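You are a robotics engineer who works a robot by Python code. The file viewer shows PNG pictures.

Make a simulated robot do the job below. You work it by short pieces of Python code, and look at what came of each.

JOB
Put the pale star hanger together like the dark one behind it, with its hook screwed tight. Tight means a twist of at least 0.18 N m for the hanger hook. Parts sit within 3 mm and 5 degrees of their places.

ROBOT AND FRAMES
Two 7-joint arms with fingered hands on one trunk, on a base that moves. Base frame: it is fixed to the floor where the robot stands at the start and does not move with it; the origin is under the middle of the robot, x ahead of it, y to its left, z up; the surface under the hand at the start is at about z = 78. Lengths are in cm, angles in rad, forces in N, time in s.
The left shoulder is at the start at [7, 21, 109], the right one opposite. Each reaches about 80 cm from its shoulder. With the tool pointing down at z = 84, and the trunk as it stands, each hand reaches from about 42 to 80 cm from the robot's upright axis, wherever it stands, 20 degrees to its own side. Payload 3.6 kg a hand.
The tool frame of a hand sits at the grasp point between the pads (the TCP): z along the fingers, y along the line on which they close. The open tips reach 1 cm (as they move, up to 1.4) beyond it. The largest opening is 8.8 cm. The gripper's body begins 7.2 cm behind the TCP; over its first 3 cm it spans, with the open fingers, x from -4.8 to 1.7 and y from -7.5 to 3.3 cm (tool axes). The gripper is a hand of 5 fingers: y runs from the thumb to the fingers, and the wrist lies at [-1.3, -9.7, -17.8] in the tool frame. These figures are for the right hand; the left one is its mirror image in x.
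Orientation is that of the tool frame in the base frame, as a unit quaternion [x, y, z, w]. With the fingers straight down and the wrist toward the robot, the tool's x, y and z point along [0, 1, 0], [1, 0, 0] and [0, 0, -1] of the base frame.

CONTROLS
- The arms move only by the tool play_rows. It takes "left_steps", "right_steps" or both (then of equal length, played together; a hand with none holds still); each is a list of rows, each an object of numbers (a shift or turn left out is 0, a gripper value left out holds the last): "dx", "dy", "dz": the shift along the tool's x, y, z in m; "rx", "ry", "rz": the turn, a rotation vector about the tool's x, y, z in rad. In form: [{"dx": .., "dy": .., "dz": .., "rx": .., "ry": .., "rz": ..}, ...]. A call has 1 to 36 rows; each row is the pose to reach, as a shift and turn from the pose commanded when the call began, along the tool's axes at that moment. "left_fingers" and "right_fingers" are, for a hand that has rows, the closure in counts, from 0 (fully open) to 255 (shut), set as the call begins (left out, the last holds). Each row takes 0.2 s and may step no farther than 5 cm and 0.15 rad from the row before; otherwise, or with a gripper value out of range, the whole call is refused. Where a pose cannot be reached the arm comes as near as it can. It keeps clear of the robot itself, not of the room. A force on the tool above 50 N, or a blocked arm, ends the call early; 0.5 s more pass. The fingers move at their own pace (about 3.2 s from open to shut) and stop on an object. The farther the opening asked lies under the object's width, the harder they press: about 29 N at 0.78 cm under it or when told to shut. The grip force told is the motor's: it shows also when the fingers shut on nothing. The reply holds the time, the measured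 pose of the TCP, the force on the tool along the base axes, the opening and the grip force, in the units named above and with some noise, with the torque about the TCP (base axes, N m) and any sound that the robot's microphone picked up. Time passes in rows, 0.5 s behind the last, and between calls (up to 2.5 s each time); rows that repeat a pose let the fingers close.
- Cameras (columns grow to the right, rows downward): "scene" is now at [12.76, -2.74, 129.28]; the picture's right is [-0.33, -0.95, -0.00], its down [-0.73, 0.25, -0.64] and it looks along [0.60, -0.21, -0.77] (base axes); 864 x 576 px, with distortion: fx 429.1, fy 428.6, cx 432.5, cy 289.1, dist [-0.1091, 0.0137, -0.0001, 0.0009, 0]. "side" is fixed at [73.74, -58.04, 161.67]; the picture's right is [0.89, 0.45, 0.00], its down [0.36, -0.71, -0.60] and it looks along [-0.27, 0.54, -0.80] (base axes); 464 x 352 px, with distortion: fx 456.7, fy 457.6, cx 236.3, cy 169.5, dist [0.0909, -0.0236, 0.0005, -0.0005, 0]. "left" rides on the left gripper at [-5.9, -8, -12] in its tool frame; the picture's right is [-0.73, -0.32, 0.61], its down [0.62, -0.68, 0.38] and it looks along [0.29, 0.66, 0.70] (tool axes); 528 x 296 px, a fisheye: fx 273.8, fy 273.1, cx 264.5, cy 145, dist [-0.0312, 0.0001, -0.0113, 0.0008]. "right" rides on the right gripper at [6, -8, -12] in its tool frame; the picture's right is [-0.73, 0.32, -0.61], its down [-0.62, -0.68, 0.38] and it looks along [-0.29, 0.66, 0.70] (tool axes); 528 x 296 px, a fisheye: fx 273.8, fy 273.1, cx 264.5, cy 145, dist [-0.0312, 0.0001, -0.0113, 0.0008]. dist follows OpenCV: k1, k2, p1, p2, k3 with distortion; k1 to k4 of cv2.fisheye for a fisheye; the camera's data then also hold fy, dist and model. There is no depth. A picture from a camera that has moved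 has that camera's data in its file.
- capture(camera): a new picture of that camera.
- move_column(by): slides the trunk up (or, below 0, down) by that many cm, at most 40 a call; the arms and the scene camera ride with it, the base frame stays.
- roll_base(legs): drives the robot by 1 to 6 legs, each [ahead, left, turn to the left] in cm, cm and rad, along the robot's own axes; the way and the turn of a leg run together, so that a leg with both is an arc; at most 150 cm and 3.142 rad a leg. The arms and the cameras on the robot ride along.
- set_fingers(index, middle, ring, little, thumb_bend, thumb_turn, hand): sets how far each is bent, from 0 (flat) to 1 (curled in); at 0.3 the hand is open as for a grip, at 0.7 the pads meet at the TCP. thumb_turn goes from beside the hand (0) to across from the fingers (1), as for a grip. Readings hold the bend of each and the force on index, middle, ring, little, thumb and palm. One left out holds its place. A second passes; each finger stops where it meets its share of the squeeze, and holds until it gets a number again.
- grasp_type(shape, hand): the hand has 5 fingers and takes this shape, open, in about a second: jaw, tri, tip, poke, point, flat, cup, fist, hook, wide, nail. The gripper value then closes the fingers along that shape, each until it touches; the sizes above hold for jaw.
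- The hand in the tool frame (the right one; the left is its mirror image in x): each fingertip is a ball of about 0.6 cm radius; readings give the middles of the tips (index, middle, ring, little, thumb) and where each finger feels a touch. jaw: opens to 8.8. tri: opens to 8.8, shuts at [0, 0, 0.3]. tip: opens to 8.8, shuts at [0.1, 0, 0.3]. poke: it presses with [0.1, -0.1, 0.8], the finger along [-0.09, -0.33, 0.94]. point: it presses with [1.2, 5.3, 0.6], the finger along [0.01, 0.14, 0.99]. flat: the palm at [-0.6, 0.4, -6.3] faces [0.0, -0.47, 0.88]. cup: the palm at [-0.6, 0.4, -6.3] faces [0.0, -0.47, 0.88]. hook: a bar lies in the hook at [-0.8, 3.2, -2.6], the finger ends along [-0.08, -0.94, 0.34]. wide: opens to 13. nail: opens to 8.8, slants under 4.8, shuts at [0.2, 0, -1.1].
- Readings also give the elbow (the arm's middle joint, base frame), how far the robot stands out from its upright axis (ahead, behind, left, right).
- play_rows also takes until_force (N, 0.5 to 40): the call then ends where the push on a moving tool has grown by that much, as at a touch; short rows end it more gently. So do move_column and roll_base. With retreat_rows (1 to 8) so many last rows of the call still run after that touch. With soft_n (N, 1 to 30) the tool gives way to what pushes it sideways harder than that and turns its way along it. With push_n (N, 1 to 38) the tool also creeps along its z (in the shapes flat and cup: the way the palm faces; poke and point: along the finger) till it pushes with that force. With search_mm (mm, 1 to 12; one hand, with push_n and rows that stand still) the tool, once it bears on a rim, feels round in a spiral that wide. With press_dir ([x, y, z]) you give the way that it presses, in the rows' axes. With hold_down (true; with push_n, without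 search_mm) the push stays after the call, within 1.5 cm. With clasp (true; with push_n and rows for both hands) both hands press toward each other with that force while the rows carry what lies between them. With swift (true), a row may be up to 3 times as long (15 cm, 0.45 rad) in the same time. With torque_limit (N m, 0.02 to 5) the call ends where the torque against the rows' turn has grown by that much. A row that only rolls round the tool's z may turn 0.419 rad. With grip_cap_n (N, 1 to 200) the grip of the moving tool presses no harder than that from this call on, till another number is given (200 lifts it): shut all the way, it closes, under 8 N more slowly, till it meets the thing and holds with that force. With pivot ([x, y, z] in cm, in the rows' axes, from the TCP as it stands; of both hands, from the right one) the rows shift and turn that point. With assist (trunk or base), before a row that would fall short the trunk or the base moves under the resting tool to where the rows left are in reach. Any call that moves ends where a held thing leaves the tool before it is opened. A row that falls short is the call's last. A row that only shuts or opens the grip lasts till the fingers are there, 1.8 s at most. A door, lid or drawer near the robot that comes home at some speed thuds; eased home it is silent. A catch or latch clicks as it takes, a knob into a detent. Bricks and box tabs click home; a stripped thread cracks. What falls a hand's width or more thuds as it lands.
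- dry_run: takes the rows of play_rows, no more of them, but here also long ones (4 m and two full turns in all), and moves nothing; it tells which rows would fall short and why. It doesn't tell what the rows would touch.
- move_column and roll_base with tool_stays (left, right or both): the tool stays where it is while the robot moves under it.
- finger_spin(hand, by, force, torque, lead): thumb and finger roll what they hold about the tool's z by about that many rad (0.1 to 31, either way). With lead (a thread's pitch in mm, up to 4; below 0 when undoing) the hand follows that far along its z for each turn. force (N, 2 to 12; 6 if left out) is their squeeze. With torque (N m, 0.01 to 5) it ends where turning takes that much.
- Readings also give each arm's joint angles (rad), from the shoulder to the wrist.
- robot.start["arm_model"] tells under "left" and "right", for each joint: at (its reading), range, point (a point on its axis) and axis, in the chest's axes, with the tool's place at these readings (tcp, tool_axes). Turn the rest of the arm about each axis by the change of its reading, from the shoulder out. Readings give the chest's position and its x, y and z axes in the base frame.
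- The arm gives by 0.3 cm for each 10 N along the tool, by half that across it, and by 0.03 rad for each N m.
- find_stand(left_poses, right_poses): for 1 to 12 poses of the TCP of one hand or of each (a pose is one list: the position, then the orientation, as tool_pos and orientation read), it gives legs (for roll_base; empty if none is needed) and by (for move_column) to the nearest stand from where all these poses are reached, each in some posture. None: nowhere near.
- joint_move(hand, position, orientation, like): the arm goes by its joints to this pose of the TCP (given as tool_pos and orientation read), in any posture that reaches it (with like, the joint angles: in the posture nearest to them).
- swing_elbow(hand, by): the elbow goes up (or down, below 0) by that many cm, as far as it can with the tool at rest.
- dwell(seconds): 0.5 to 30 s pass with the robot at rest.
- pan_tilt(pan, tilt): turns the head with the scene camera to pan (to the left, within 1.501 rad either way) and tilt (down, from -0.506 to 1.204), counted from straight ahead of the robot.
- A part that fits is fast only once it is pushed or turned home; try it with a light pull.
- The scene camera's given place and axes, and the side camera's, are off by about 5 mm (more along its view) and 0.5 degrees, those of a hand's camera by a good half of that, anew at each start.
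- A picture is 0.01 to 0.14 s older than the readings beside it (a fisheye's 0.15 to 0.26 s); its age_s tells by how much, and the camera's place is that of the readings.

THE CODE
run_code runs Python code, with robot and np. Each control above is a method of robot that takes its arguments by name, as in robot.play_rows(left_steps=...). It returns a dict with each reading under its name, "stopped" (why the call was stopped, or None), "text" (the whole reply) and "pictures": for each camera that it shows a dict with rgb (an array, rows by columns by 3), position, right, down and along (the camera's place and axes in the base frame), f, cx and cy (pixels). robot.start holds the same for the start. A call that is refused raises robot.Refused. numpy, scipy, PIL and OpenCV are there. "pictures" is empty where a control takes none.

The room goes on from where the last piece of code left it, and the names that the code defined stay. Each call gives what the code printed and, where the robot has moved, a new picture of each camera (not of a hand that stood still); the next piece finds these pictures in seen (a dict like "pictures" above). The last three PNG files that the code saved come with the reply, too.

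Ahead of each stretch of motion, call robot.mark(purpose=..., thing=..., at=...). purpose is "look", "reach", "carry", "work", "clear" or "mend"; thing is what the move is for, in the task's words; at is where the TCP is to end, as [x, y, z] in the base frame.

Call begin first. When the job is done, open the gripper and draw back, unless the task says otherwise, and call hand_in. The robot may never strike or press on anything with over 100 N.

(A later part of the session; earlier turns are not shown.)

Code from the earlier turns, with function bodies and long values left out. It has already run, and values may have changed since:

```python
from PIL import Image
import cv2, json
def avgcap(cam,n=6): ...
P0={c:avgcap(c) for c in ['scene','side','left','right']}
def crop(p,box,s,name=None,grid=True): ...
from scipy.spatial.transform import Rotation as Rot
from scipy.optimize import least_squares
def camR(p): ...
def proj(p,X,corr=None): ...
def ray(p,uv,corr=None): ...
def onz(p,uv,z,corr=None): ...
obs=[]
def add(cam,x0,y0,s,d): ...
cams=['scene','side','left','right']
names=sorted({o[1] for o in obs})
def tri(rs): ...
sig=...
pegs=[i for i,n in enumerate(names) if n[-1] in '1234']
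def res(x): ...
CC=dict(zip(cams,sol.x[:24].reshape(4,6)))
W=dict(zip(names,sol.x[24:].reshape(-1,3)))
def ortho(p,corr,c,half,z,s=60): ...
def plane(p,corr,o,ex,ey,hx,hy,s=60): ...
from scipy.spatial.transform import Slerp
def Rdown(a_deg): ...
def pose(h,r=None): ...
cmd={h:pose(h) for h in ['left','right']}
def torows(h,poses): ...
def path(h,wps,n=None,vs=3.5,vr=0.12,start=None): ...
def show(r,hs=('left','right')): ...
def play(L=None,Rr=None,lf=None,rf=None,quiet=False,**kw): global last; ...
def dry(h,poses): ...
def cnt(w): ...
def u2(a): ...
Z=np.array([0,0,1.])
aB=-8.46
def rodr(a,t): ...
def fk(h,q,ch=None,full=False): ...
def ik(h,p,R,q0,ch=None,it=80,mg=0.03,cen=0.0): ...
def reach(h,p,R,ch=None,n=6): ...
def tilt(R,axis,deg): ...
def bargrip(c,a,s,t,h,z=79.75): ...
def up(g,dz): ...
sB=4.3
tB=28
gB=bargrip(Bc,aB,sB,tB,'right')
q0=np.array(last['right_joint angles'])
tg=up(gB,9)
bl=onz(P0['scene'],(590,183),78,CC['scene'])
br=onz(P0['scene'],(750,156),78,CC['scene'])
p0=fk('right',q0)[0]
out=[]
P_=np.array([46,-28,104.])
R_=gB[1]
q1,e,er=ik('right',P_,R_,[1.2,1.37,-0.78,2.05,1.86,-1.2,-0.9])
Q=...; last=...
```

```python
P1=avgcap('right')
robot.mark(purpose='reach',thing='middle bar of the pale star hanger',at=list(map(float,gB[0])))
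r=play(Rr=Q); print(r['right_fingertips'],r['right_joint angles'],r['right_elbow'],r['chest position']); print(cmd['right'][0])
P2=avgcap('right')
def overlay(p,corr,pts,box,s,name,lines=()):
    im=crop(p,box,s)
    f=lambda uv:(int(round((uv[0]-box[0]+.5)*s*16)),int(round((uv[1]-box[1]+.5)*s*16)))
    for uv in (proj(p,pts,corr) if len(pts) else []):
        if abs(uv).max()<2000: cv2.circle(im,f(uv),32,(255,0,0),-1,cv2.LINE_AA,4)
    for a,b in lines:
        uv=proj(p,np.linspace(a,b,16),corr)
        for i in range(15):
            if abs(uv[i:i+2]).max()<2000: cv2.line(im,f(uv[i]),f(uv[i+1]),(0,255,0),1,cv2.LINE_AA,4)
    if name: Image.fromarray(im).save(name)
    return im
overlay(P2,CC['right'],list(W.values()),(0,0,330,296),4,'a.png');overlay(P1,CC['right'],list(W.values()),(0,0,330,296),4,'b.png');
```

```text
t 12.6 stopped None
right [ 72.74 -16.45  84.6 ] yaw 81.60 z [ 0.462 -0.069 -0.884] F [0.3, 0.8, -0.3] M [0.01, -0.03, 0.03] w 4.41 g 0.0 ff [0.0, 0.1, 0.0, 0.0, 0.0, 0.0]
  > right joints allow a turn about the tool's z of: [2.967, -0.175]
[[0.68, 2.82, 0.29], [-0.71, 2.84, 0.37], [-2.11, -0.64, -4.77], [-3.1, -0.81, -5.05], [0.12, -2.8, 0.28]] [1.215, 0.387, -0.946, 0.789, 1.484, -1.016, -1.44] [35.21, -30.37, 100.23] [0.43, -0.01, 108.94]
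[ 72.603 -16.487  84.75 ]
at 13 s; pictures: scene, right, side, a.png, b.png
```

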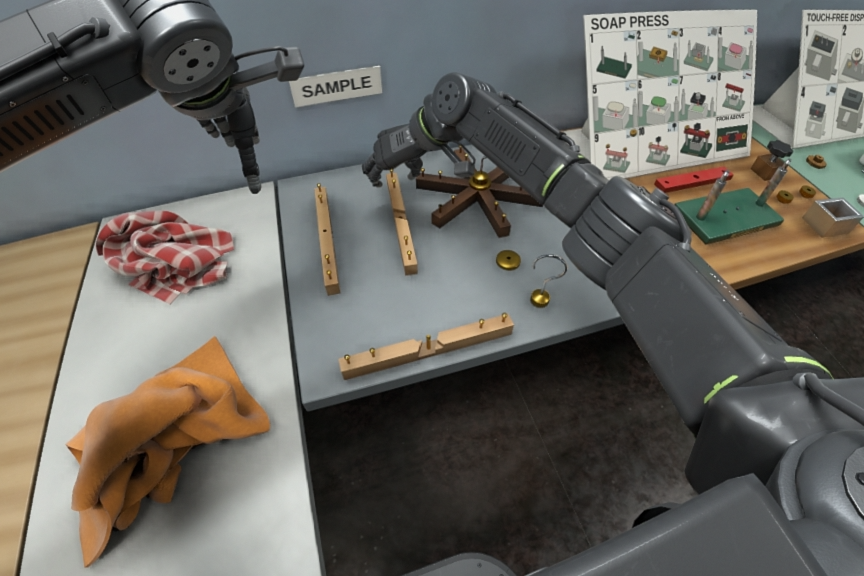

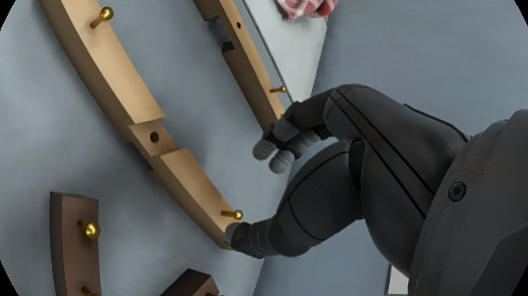

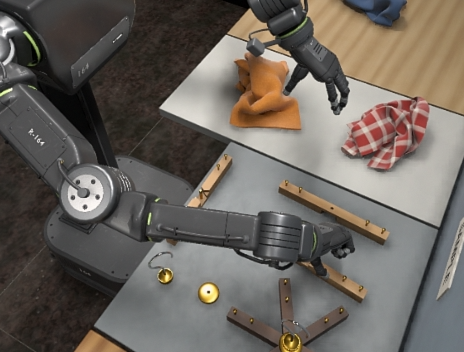

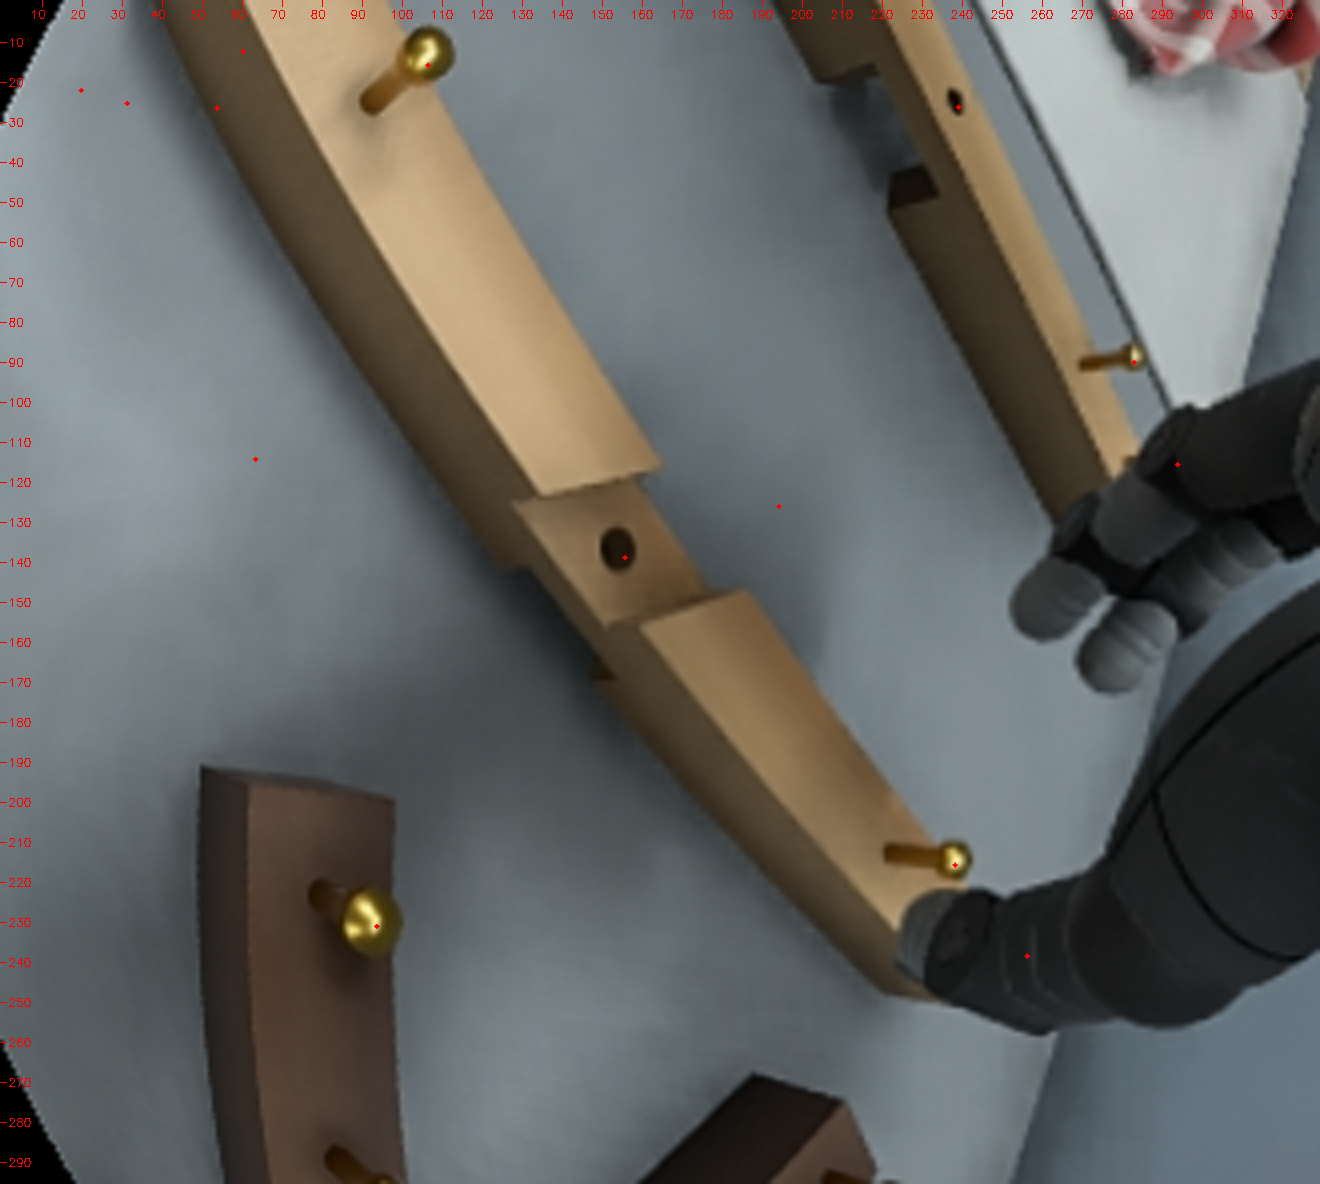

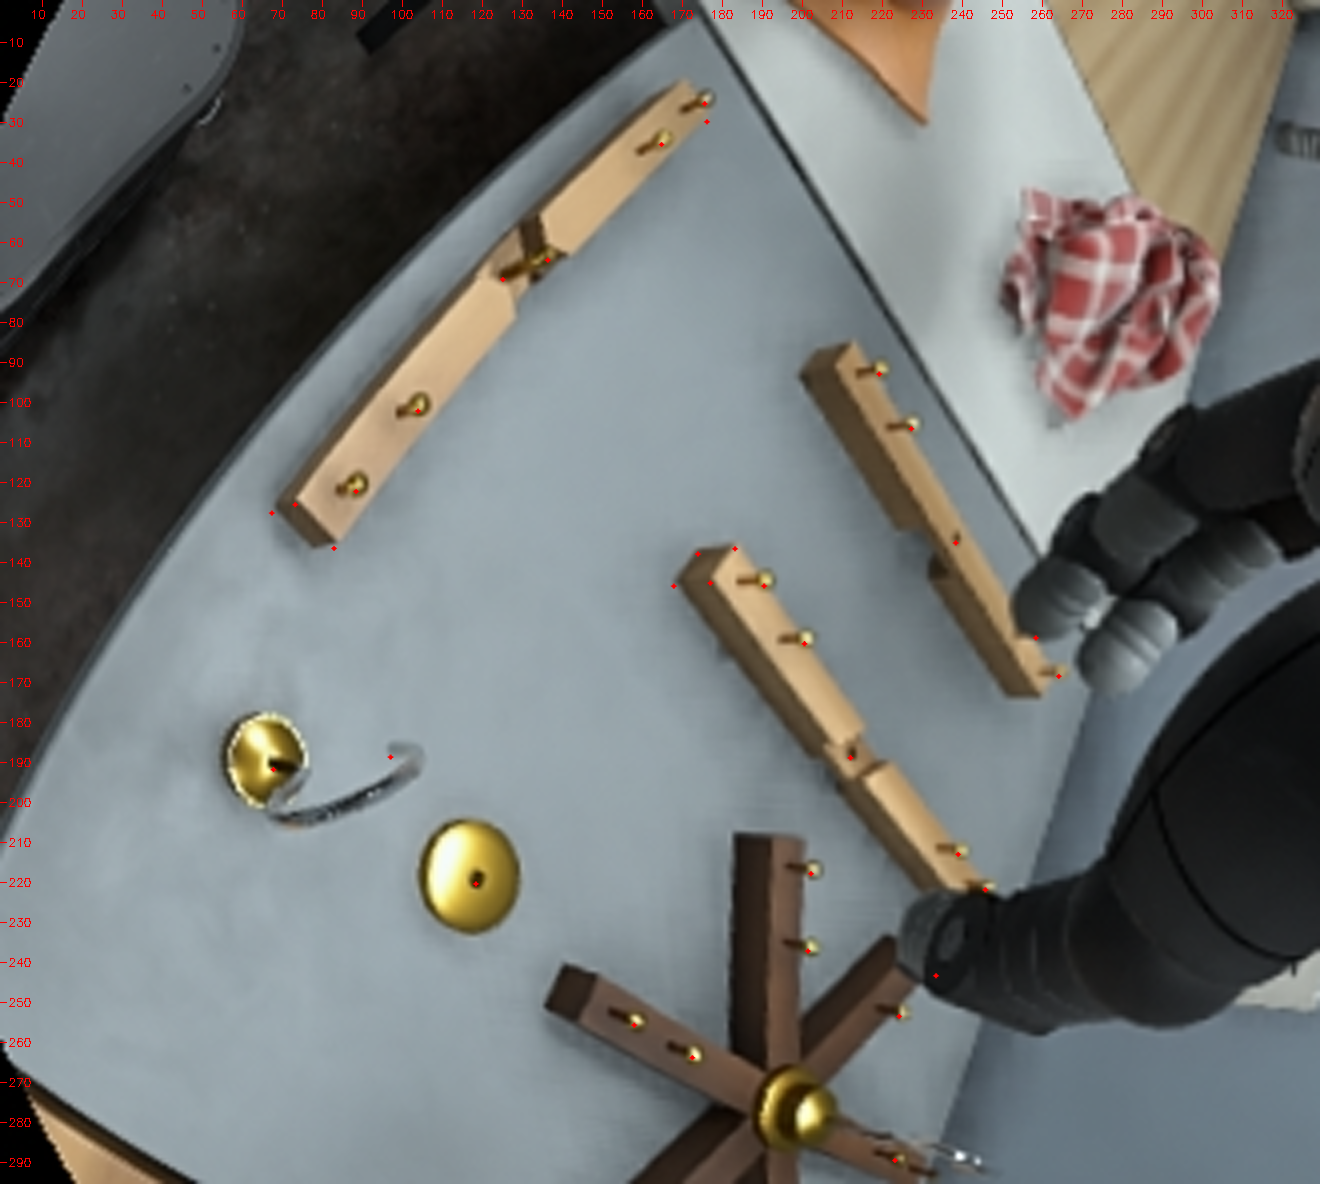

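```python
VW=dict(P0); VW['r1']=P1; VW['r2']=P2
add('r2',0,0,4,dict(B2=(428,53),B3=(954,860),Bh=(618,549),SW1=(372,921),C3=(1133,357),Ch=(955,101)))
add('r1',0,0,4,dict(A1=(705,98),A2=(662,139),A3=(419,405),A4=(356,484),B1=(765,580),B2=(805,638),B3=(960,850),B4=(987,885),C1=(880,368),C2=(912,424),C4=(1060,672),SW1=(813,869),SW2=(811,946),S1=(635,1020),S2=(694,1054),W2=(901,1012),cap=(478,879),hk=(274,765)))
pT,RT=pose('right')
camT=dict(P2); camT['position']=np.array([6,-8,-12.]); print(RT.inv().apply(P2['position']-pT))
for k in ['right','down','along']: camT[k]=RT.inv().apply(P2[k])
print(camT['right'],camT['down'],camT['along'])
print('tips',(proj(camT,np.array(last['right_fingertips'])[[0,1,4]],CC['right'])+.5)*4)
def res(x):
    C=x[:24].reshape(4,6);E=x[24:42].reshape(3,6);X=x[42:].reshape(-1,3);r=[]
    cor={'scene':C[0],'side':C[1],'left':C[2],'right':C[3]+E[0],'r1':C[3]+E[1],'r2':C[3]+E[2]}
    for c in cor:
        oo=[o for o in obs if o[0]==c]
        r+=list(((proj(VW[c],X[[names.index(o[1]) for o in oo]],cor[c])-np.array([o[2] for o in oo]))/0.25).ravel())
    for i,c in enumerate(cams): r+=list(C[i]/sig[c])
    r+=list((E/np.array([.03,.03,.03,.001,.001,.001])).ravel())
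    r+=list((X[pegs,2]-X[pegs,2].mean())/0.02)
    return np.array(r)
sol=least_squares(res,np.r_[np.ravel([CC[c] for c in cams]),np.zeros(18),np.ravel([W[n] for n in names])],loss='soft_l1')
CC=dict(zip(cams,sol.x[:24].reshape(4,6)));W=dict(zip(names,sol.x[42:].reshape(-1,3)));E=sol.x[24:42].reshape(3,6)
print(CC,E,np.std(sol.fun[:2*len(obs)])*.25)
print('tips',(proj(camT,np.array(last['right_fingertips'])[[0,1,4]],CC['right'])+.5)*4)
for b in 'ABC':
    c=np.mean([W[b+i] for i in '1234'],0); d=W[b+'4']-W[b+'1']; d2=W[b+'3']-W[b+'2']
    print(b,c,np.degrees(np.arctan2(d[1],d[0])),np.linalg.norm(d),np.linalg.norm(d2))
for n in ['Bh','Ch','st','sb','cap','hk','hktip','Bnr','Bnrb']: print(n,W[n])
Bm=np.mean([W['B'+i] for i in '1234'],0); RB=Rot.from_euler('z',aB,degrees=True)
for uv,dz in [((540,498),.8),((663,467),.8),((640,624),.8),((749,589),.8),((513,502),0),((609,628),0),((503,572),-1.6),((589,679),-1.6),((600,549),0),((636,549),0),((618,527),0),((618,571),0)]:
    print(uv,RB.inv().apply(onz(P2,np.array(uv)/4-.5,W['Bh'][2]+dz,CC['right']+E[2])-Bm))
```

```text
[  5.853  -8.087 -11.987]
[-0.727  0.321 -0.607] [-0.622 -0.682  0.385] [-0.291  0.657  0.695]
tips [[1042.854  611.1  ]
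 [1102.733  663.66 ]
 [ 935.624  933.459]]
{'scene': array([ 0.024, -0.347,  0.269, -0.007,  0.001,  0.006]), 'side': array([ 0.451, -0.252,  0.232, -0.003, -0.   ,  0.001]), 'left': array([ 0.116,  0.238,  0.103,  0.   , -0.004,  0.001]), 'right': array([ 0.101,  0.173, -0.273, -0.007,  0.   ,  0.006])} [[ 0.01   0.001 -0.013  0.     0.    -0.   ]
 [-0.02   0.009  0.009 -0.001 -0.001  0.001]
 [ 0.009 -0.007  0.002  0.     0.001 -0.   ]] 0.14681358770090583
tips [[1045.325  604.558]
 [1104.937  656.891]
 [ 939.816  924.857]]
A [ 42.348 -12.225  81.996] -91.84685826043837 21.55997334273869 14.955960419157359
B [ 68.197 -15.935  81.998] -8.557247565901667 21.524268470235945 14.979277129435284
C [68.466 -2.981 81.995] -5.491371775302632 21.61107014169474 14.971971788638147
Bh [ 68.201 -15.944  79.764]
Ch [68.455 -2.976 80.589]
st [ 42.355 -12.248  81.939]
sb [ 42.312 -12.177  78.965]
cap [ 53.925 -29.833  79.001]
hk [ 45.004 -30.782  79.971]
hktip [ 46.128 -29.091  84.958]
Bnr [ 56.221 -15.152  80.542]
Bnrb [ 56.26  -15.147  78.267]
(540, 498) [-1.79  -1.066 -1.433]
(663, 467) [-0.677  0.934 -1.433]
(640, 624) [ 0.611 -0.99  -1.433]
(749, 589) [ 1.813  0.975 -1.433]
(513, 502) [-1.766 -0.991 -2.233]
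(609, 628) [ 0.672 -0.985 -2.233]
(503, 572) [-0.579 -0.991 -3.833]
(589, 679) [ 1.782 -0.995 -3.833]
(600, 549) [-0.249 -0.282 -2.233]
(636, 549) [ 0.223  0.236 -2.233]
(618, 527) [-0.247  0.204 -2.233]
(618, 571) [ 0.213 -0.258 -2.233]
at 13 s; pictures: none, as the robot has not moved
```

```python
rs=[robot.capture(camera='right') for i in range(4)]
print([k for k in rs[0].keys()][:8]); print([r.get('right_tool_pos') for r in rs],[r['pictures']['right']['position'] for r in rs])
ZT=78.17
Ac=np.array([42.348,-12.225,0]); Bc=np.array([68.197,-15.935,0]); Cc=np.array([68.466,-2.981,0])
aA=88.16; aB=-8.56; aC=-5.49
gB=bargrip(Bc,aB,sB,tB,'right',79.85)
r=play(Rr=path('right',[gB],vs=1.5)); print(gB[0],r['right_elbow'],r['pictures'].keys())
P3=avgcap('right')
if r['stopped'] is None:
    r=play(Rr=[gB]*4,rf=255,grip_cap_n=20); print(r['right_fingertips'])
    P4=avgcap('right'); print(P3['position'],P4['position'])
    crop(P3,(0,0,330,296),4,'a.png');crop(P4,(0,0,330,296),4,'b.png');
```

```text
['stopped', 'text', 'taken', 'pictures']
[None, None, None, None] [array([ 60.9 , -22.87,  92.47]), array([ 60.9 , -22.87,  92.47]), array([ 60.9 , -22.87,  92.47]), array([ 60.9 , -22.87,  92.47])]
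t 14.0 stopped None
right [ 72.56 -16.64  79.73] yaw 81.63 z [ 0.462 -0.067 -0.884] F [-0.4, 0.8, -0.8] M [0.02, 0.01, 0.01] w 4.41 g 0.0 ff [0.0, 0.1, 0.1, 0.0, 0.0, 0.0]
  > right joints allow a turn about the tool's z of: [2.967, -0.175]
[ 72.449 -16.575  79.85 ] [34.6, -29.21, 98.6] dict_keys([])
t 16.8 stopped None
right [ 72.56 -16.62  79.73] yaw 81.60 z [ 0.462 -0.069 -0.884] F [0.8, 0.5, -1.0] M [0.0, 0.02, 0.0] w 1.48 g 19.8 ff [9.0, 9.4, 0.0, 0.0, 18.4, 0.0]
  > right joints allow a turn about the tool's z of: [2.967, -0.175]
[[0.7, 1.44, 0.25], [-0.82, 1.31, 0.34], [-2.08, -0.62, -5.33], [-3.09, -0.49, -5.82], [0.13, -1.32, 0.18]]
[ 60.77 -22.9   87.61] [ 60.77 -22.87  87.61]
at 17 s; pictures: scene, right, side, a.png, b.png
```

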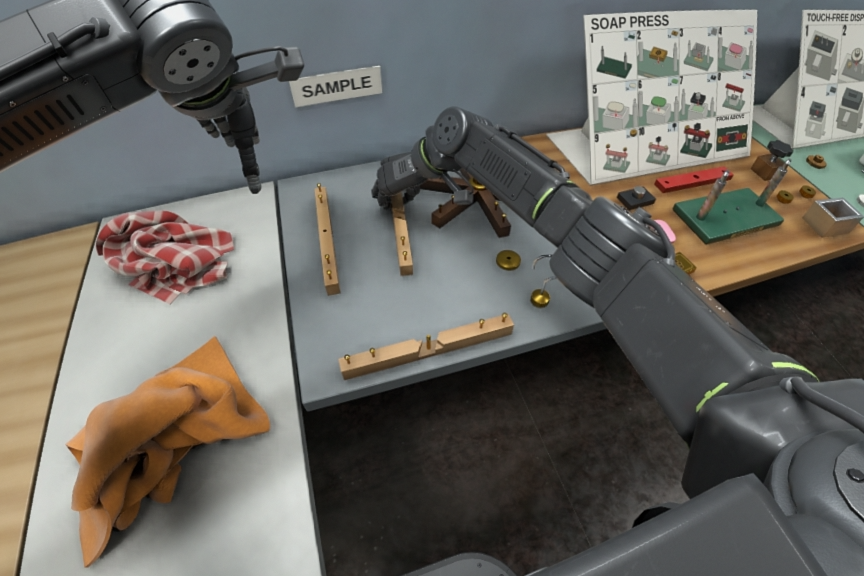

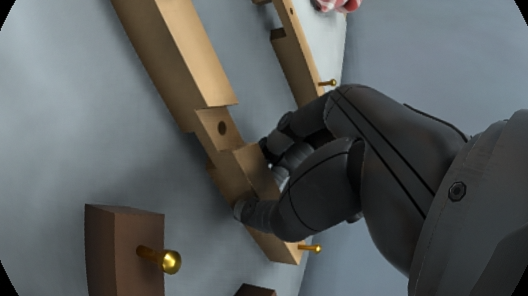

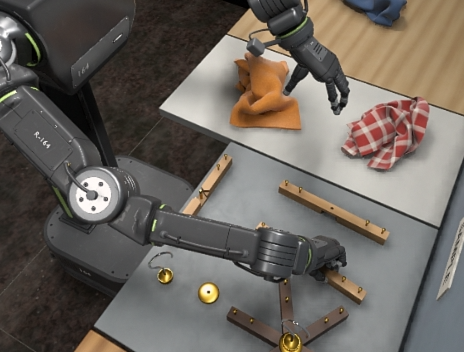

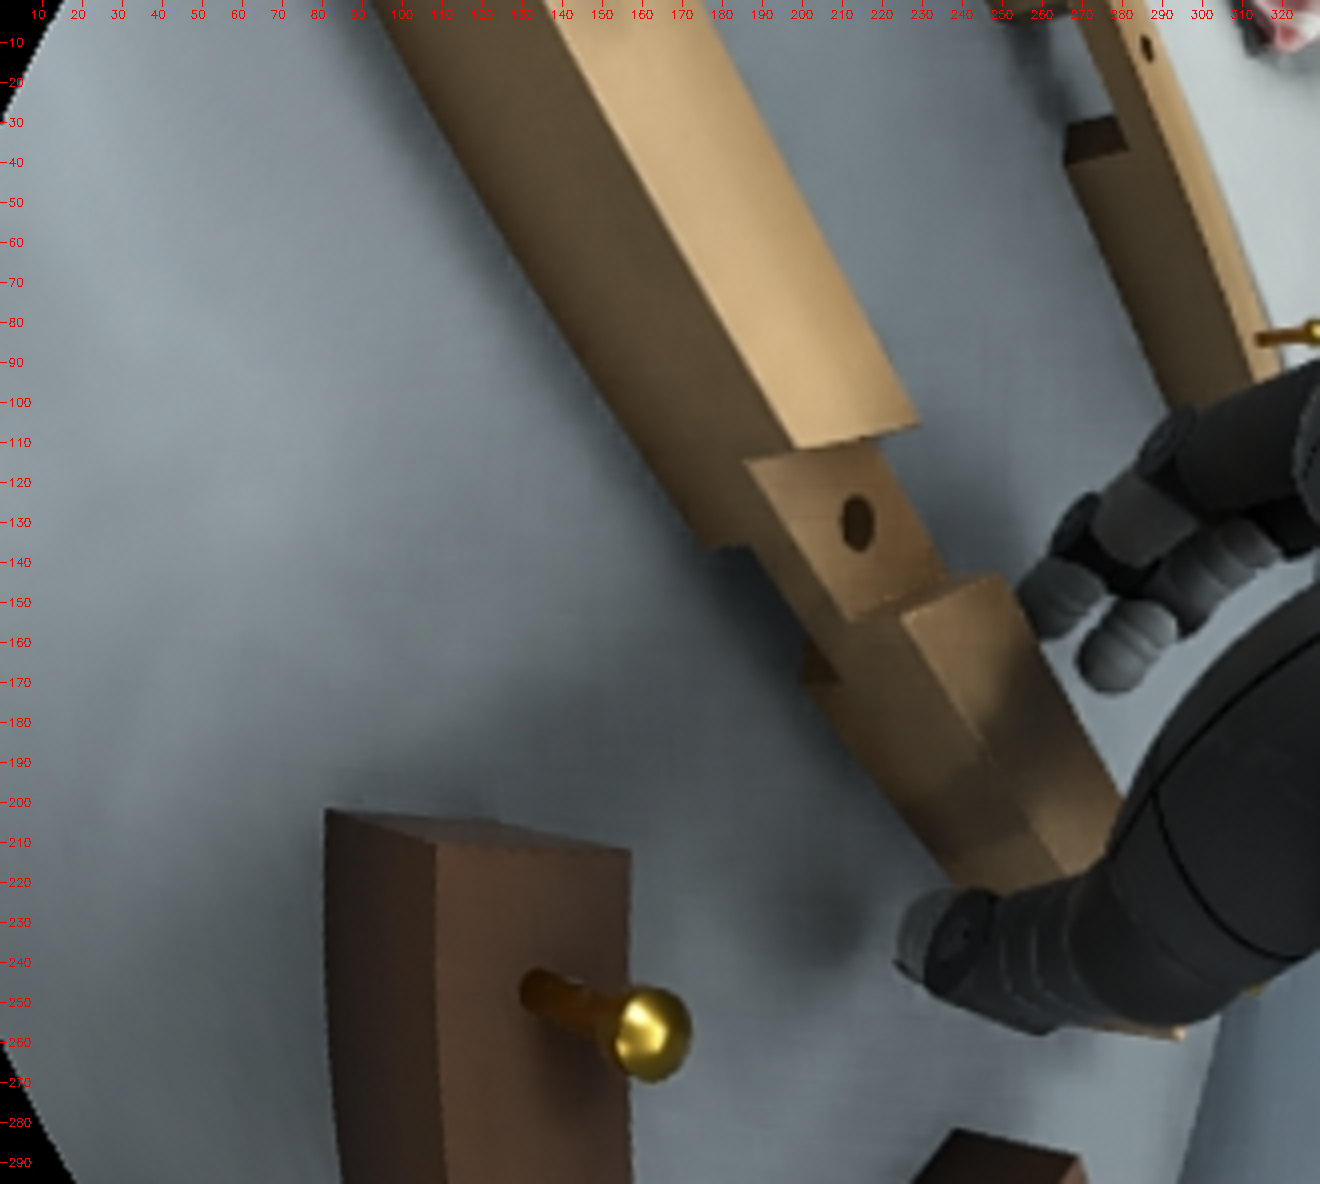

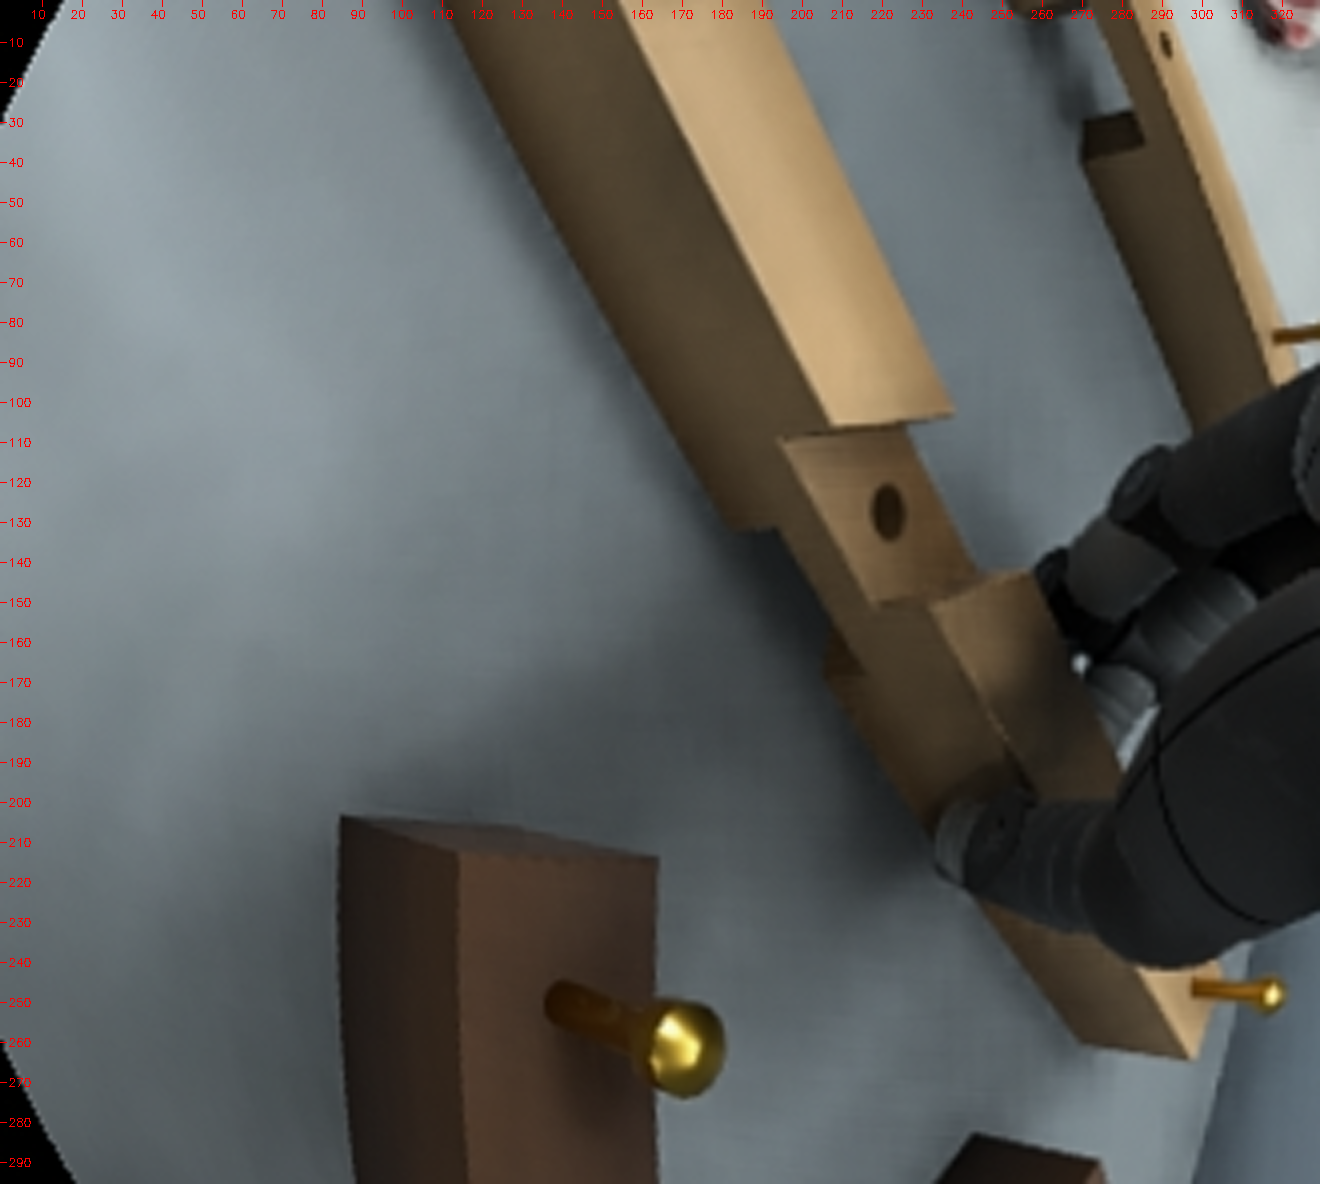

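```python
from scipy.ndimage import map_coordinates
# recalibrate: pictures taken right after a move are slightly stale, so free r2's position
P4=avgcap('right'); VW['r4']=P4
crop(P4,(260,0,360,110),8,'c.png')
HW=1.0; NW=1.05; HL=12.0; HH=2.4
def nd(P,a):  # distance from the notch's mid-plane, notch running at angle a
    a=np.radians(a); return np.abs(-np.sin(a)*P[...,0]+np.cos(a)*P[...,1])
CUT={'A':[(60,0.8,9),(-60,1.6,9)],'B':[(60,1.6,9),(-60,-9,0.8)],'C':[(60,-9,1.6),(-60,-9,1.6)]}
def inside(k,P,e=0.0):
    m=(abs(P[...,0])<HL-e)&(abs(P[...,1])<HW-e)&(P[...,2]>e)&(P[...,2]<HH-e)
    for a,z0,z1 in CUT[k]: m&=~((nd(P,a)<NW+e)&(P[...,2]>z0-e)&(P[...,2]<z1+e))
    return m
def pegocc(k,P):
    m=np.zeros(P.shape[:-1],bool)
    for s in (7.49,10.79):
        r=np.hypot(abs(P[...,0])-s,P[...,1]); m|=((r<0.35)&(P[...,2]>2.4)&(P[...,2]<3.8))|(np.hypot(r,P[...,2]-3.83)<0.55)
    if k=='A': m|=(np.hypot(P[...,0],P[...,1])<0.4)&(P[...,2]>0.8)&(P[...,2]<4.1)
    return m
def edges(k,step=0.2):
    L=[]
    for z in (0,.8,1.6,2.4):
        for y in (-HW,HW): L.append(((-HL,y,z),(HL,y,z)))
        for x in (-HL,HL): L.append(((x,-HW,z),(x,HW,z)))
        for a in (60,-60):
            for s in (-1,1):
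                x0=s*NW/np.sin(np.radians(60)); t=HW/np.tan(np.radians(a)); L.append(((x0-t,-HW,z),(x0+t,HW,z)))
    for y in (-HW,HW):
        for x in (-HL,HL,*[s*NW/.866+t*HW*.57735 for s in(-1,1) for t in (-1,1)]): L.append(((x,y,0),(x,y,2.4)))
    Ps=[];Ds=[]
    for a,b in L:
        a=np.array(a,float);b=np.array(b,float);l=np.linalg.norm(b-a);d=(b-a)/l;n=int(round(l/step))
        P=a+np.outer((np.arange(n)+.5)/n*l,d)
        e1=np.cross(d,[0,0,1.]) if abs(d[2])<.5 else np.array([1.,0,0]); e2=np.cross(d,e1)
        th=np.radians(np.arange(24)*15+7); ring=0.01*(np.outer(np.cos(th),e1)+np.outer(np.sin(th),e2))
        c=inside(k,P[:,None]+ring).sum(1); m=(c>0)&(c<24)&(c!=12)
        Ps.append(P[m]);Ds.append(np.tile(d,(m.sum(),1)))
    return np.vstack(Ps),np.vstack(Ds)
ED={k:edges(k) for k in 'ABC'}
def T6(p,a): return (np.array(p,float),Rot.from_euler('z',a,degrees=True))
def ap(T,P): return T[1].apply(P)+T[0]
def inv(T): return (-T[1].inv().apply(T[0]),T[1].inv())
def mul(A,B): return (ap(A,B[0]),A[1]*B[1])
def campos(p,corr): return np.array(p['position'])+camR(p)@corr[:3]
def visible(p,corr,X,objs):
    c=campos(p,corr); v=c-X; v/=np.linalg.norm(v,axis=1)[:,None]
    t=np.r_[np.arange(0.06,3,0.06),np.arange(3,10,0.2)]; S_=X[:,None]+v[:,None]*t[None,:,None]; ok=np.ones(len(X),bool)
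    for k,T in objs.items():
        Q_=(S_-T[0])@T[1].as_matrix(); ok&=~(inside(k,Q_,0.004)|pegocc(k,Q_)).any(1)
    ok&=((X-c)@p['along'])>1
    return ok
def match(p,corr,k,objs,rad,mask=None):
    P,D=ED[k]; T=objs[k]; X=ap(T,P); uv=proj(p,X,corr); t=proj(p,ap(T,P+0.02*D),corr)-uv; t/=np.linalg.norm(t,axis=1)[:,None]; n=np.c_[-t[:,1],t[:,0]]
    H_,W_=p['rgb'].shape[:2]; ok=visible(p,corr,X,objs)&(uv[:,0]>3)&(uv[:,0]<W_-4)&(uv[:,1]>3)&(uv[:,1]<H_-4)
    if mask is not None: ok[ok]&=mask[uv[ok,1].round().astype(int),uv[ok,0].round().astype(int)]==0
    idx=np.where(ok)[0]
    if len(idx)==0: return P[idx],uv[idx],n[idx]
    s=np.arange(-rad-1,rad+1.01,0.25); S_=uv[idx,None]+n[idx,None]*s[None,:,None]
    im=cv2.GaussianBlur(p['rgb'].astype(np.float32),(0,0),0.6)
    I=np.stack([map_coordinates(im[...,c],[S_[...,1],S_[...,0]],order=3,mode='nearest') for c in range(3)],-1)
    G=np.linalg.norm(I[:,4:]-I[:,:-4],axis=2); sg=s[2:-2]; j=G.argmax(1); ar=np.arange(len(j))
    good=(j>0)&(j<len(sg)-1)&(G.max(1)>6); j=np.clip(j,1,len(sg)-2)
    a,b,c=G[ar,j-1],G[ar,j],G[ar,j+1]; off=sg[j]+0.25*0.5*(a-c)/(a-2*b+c-1e-9)
    wood=((I[...,0]-I[...,2])/(I[...,0]+I[...,2]+10)).max(1)>0.14; good&=wood
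    return P[idx][good],(uv[idx]+n[idx]*off[:,None])[good],n[idx][good]
def fitbar(k,objs,views,dof=(0,1,2,3,4,5),rads=(4,3,2,1.5,1.5),verbose=True):
    objs=dict(objs); dof=list(dof)
    def mk(T,x):
        d=np.zeros(6); d[dof]=x; return (T[0]+d[:3],Rot.from_rotvec(d[3:])*T[1])
    for rad in rads:
        M=[match(p,c,k,objs,rad,m) for p,c,m in views]; T=objs[k]
        f=lambda x:np.concatenate([((proj(v[0],ap(mk(T,x),P),v[1])-uv)*n).sum(1) for v,(P,uv,n) in zip(views,M) if len(P)])
        s=least_squares(f,np.zeros(len(dof)),loss='cauchy',f_scale=max(0.3,rad/5)); objs[k]=mk(T,s.x)
    if verbose: print(k,'fit',objs[k][0],'ypr',objs[k][1].as_euler('ZYX',degrees=True),'n',[len(m[0]) for m in M],'med',np.median(abs(s.fun)).round(2))
    return objs[k]
def drawfit(p,corr,objs,box,s,name):
    X=np.vstack([ap(T,ED[k][0]) for k,T in objs.items()]); X=X[visible(p,corr,X,objs)]
    pg=np.vstack([ap(T,np.array([[x,0,3.83] for x in (-10.79,-7.49,7.49,10.79)]+[[0,0,{'A':3.8,'B':1.6,'C':2.4}[k]]])) for k,T in objs.items()])
    return overlay(p,corr,np.vstack([X,pg]),box,s,name)
def pnp(p,corr,T,pts):
    P=np.array([a for a,b in pts],float); U=np.array([b for a,b in pts],float)
    mk=lambda x:(T[0]+x[:3],Rot.from_rotvec(x[3:])*T[1])
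    s=least_squares(lambda x:(proj(p,ap(mk(x),P),corr)-U).ravel(),np.zeros(6)); print('pnp rms',s.fun.std().round(2)); return mk(s.x)
hm=np.zeros((296,528),np.uint8)
cv2.fillPoly(hm,[np.array([(255,135),(275,110),(320,85),(340,78),(528,100),(528,296),(400,296),(350,230),(290,246),(232,222),(230,200),(250,193),(276,195)],np.int32)],1)
c4=lambda X,Y:(X/4-.5,Y/4-.5)
TB=pnp(P4,CC['right'],T6(Bc+ZT*Z,aB),[((-1.79,-1,2.4),c4(834,428)),((-.635,1,2.4),c4(956,413)),((.635,-1,2.4),c4(930,605)),((1.79,1,2.4),c4(1032,570)),((-1.79,-1,1.6),c4(780,439)),((-.635,-1,0),c4(731,531)),((0,0,1.6),c4(888,512)),((12,-1,0),c4(1084,1042)),((12,-1,2.4),c4(1192,1059)),((10.79,0,3.83),c4(1269,994))])
TB=fitbar('B',{'B':TB},[(P4,CC['right'],hm)])
TC=fitbar('C',{'C':T6(Cc+ZT*Z,aC)},[(P4,CC['right'],hm)],dof=(0,1,2))
drawfit(P4,CC['right'],{'B':TB,'C':T6(Cc+ZT*Z,aC)},(60,0,360,296),4,'a.png')
print((proj(P4,[W['SW1'],W['Ch'],W['C3']],CC['right'])+.5)*4)
O0={'A':T6(Ac+ZT*Z,aA),'B':T6(Bc+ZT*Z,aB),'C':T6(Cc+ZT*Z,aC)}
for k in 'ABC':
    fitbar(k,O0,[(P0[c],CC[c],None) for c in cams])
for v,c in [('scene','scene'),('side','side'),('right','right'),('r1','right')]:
    fitbar('A',O0,[(VW[v],CC[c],None)],dof=(0,1,5))
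```

```text
pnp rms 0.37
B fit [ 68.289 -15.629  78.174] ypr [-11.579  -0.304   0.863] n [263] med 0.17
C fit [68.468 -2.83  78.263] ypr [-5.49  0.    0.  ] n [144] med 0.11
[[ 674.331 1047.327]
 [1160.252   47.547]
 [1326.59   333.139]]
A fit [ 42.367 -12.218  78.148] ypr [88.074  0.04  -0.279] n [428, 405, 52, 315] med 0.11
B fit [ 68.22  -15.998  78.14 ] ypr [-8.542 -0.1   -1.082] n [462, 424, 415, 411] med 0.15
C fit [68.489 -2.912 78.182] ypr [-5.444 -0.052  1.452] n [433, 387, 279, 213] med 0.13
A fit [ 42.344 -12.232  78.17 ] ypr [88.134  0.     0.   ] n [426] med 0.1
A fit [ 41.905 -12.213  78.17 ] ypr [91.115  0.     0.   ] n [305] med 0.61
A fit [ 42.361 -12.212  78.17 ] ypr [87.948  0.     0.   ] n [330] med 0.09
A fit [ 42.391 -12.143  78.17 ] ypr [88.135  0.     0.   ] n [388] med 0.11
at 17 s; pictures: c.png, a.png
```

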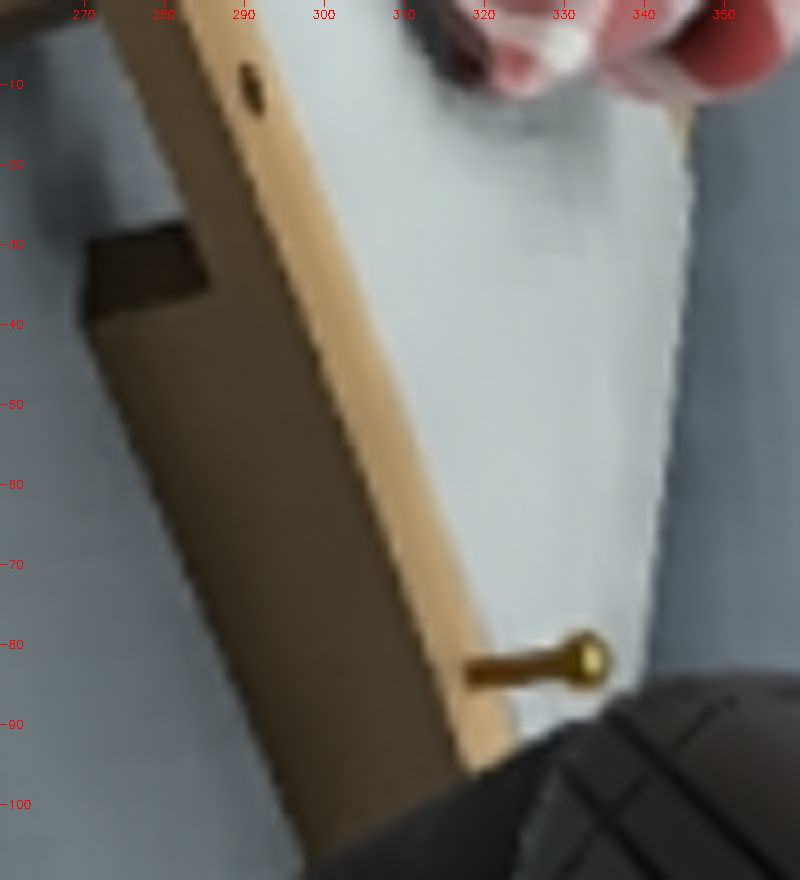

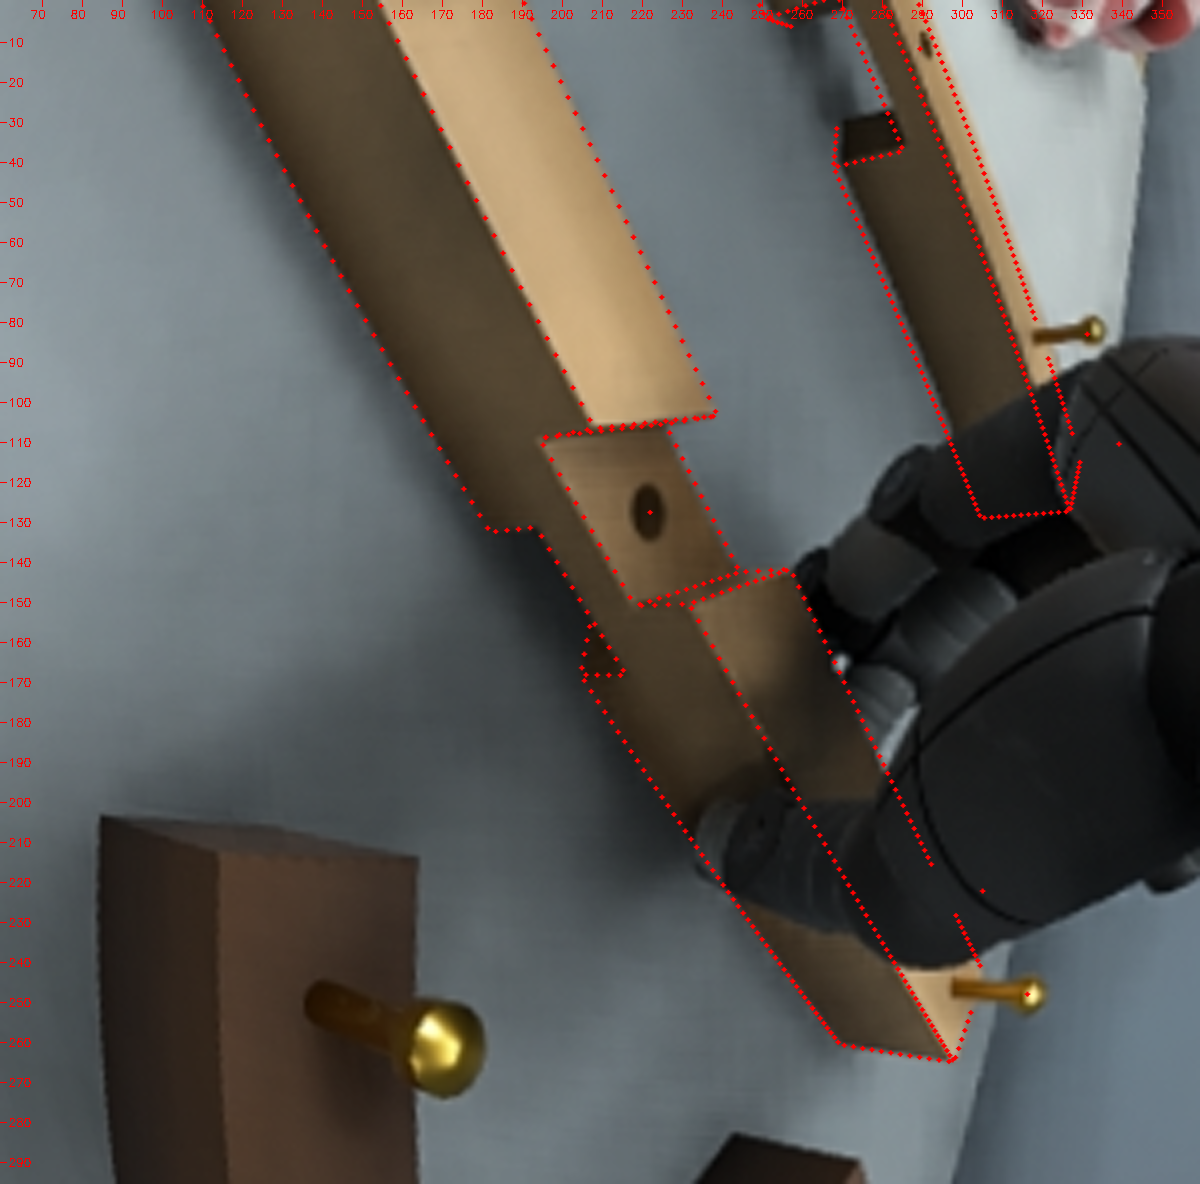

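```python
G=mul(inv(TB),cmd['right'])     # tool in the bar's frame
G0=mul(inv(T6(np.r_[TB[0][:2],ZT],TB[1].as_euler('ZYX',degrees=True)[0])),cmd['right'])
pB=mul(T6(Ac+ZT*Z,aA-120),G0)
mid=(0.5*(gB[0]+pB[0])+7.5*Z,Slerp([0,1],Rot.concatenate([gB[1],pB[1]]))(0.6))
Q=path('right',[(gB[0]+[-0.3,0,3.5],gB[1]),mid,(pB[0]+[1.5,-0.3,6.8],pB[1]),up(pB,4.6)],vs=3.0); print(len(Q))
d=dry('right',Q)
if 'every row' in d['text']:
    robot.mark(purpose='carry',thing='middle bar onto the stud bar',at=list(map(float,pB[0])))
    r=play(Rr=Q); print(r['right_joint angles'],r['right_elbow'],cmd['right'][0])
```

```text
14
every row is in reach
right fingertips at the last pose, as now bent (base frame): [[46.2, -13.1, 83.9], [47.3, -13.8, 84.6], [45.1, -14.8, 90.1], [45.7, -15.0, 91.0], [45.3, -15.7, 84.2]]
t 20.1 stopped None
right [ 46.17 -14.57  84.46] yaw 61.23 z [ 0.409 -0.225 -0.884] F [-0.9, 0.4, -1.8] M [-0.03, -0.01, 0.0] w 1.44 g 19.9 ff [8.4, 10.0, 0.0, 0.0, 18.3, 0.0]
  > right joints allow a turn about the tool's z of: [0.524, -3.665]
[0.833, 1.005, -1.059, 2.332, 0.682, -1.119, 0.045] [21.83, -45.37, 97.81] [ 45.923 -14.553  84.45 ]
at 20 s; pictures: scene, right, side
```

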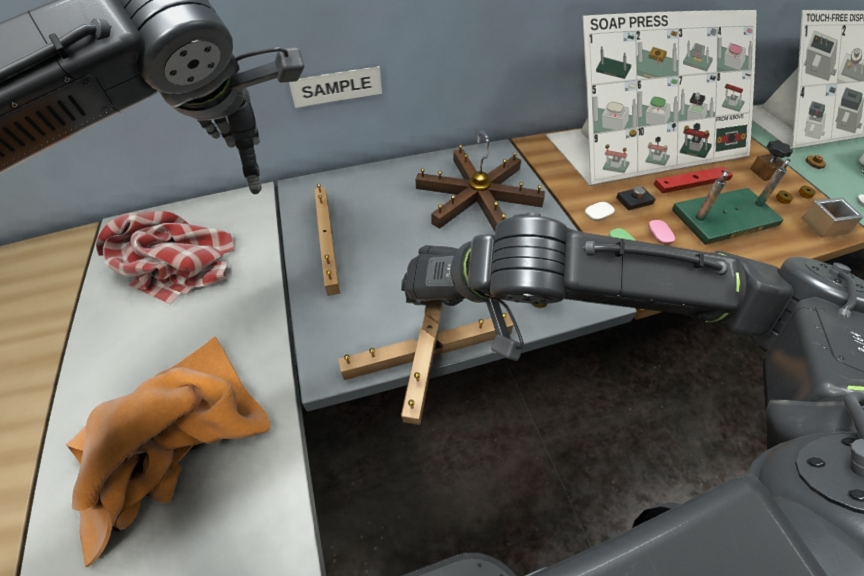

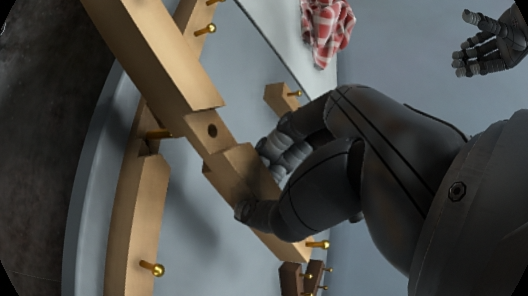

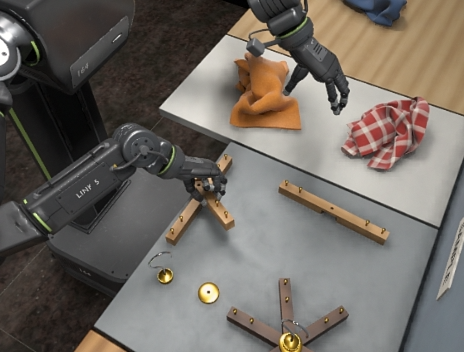

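```python
P5=avgcap('right'); S5=avgcap('scene')
def Tcam(p,corr): return (campos(p,corr),Rot.from_matrix(camR(p))*Rot.from_rotvec(corr[3:]))
TB5=mul(Tcam(P5,CC['right']),mul(inv(Tcam(P4,CC['right'])),TB))
drawfit(P5,CC['right'],{'B':TB5,'A':O0['A']},(60,0,360,296),4,'a.png');
drawfit(S5,CC['scene'],{'B':TB5,'A':O0['A']},(330,280,530,430),6,'b.png');
```

```text
at 20 s; pictures: a.png, b.png
```

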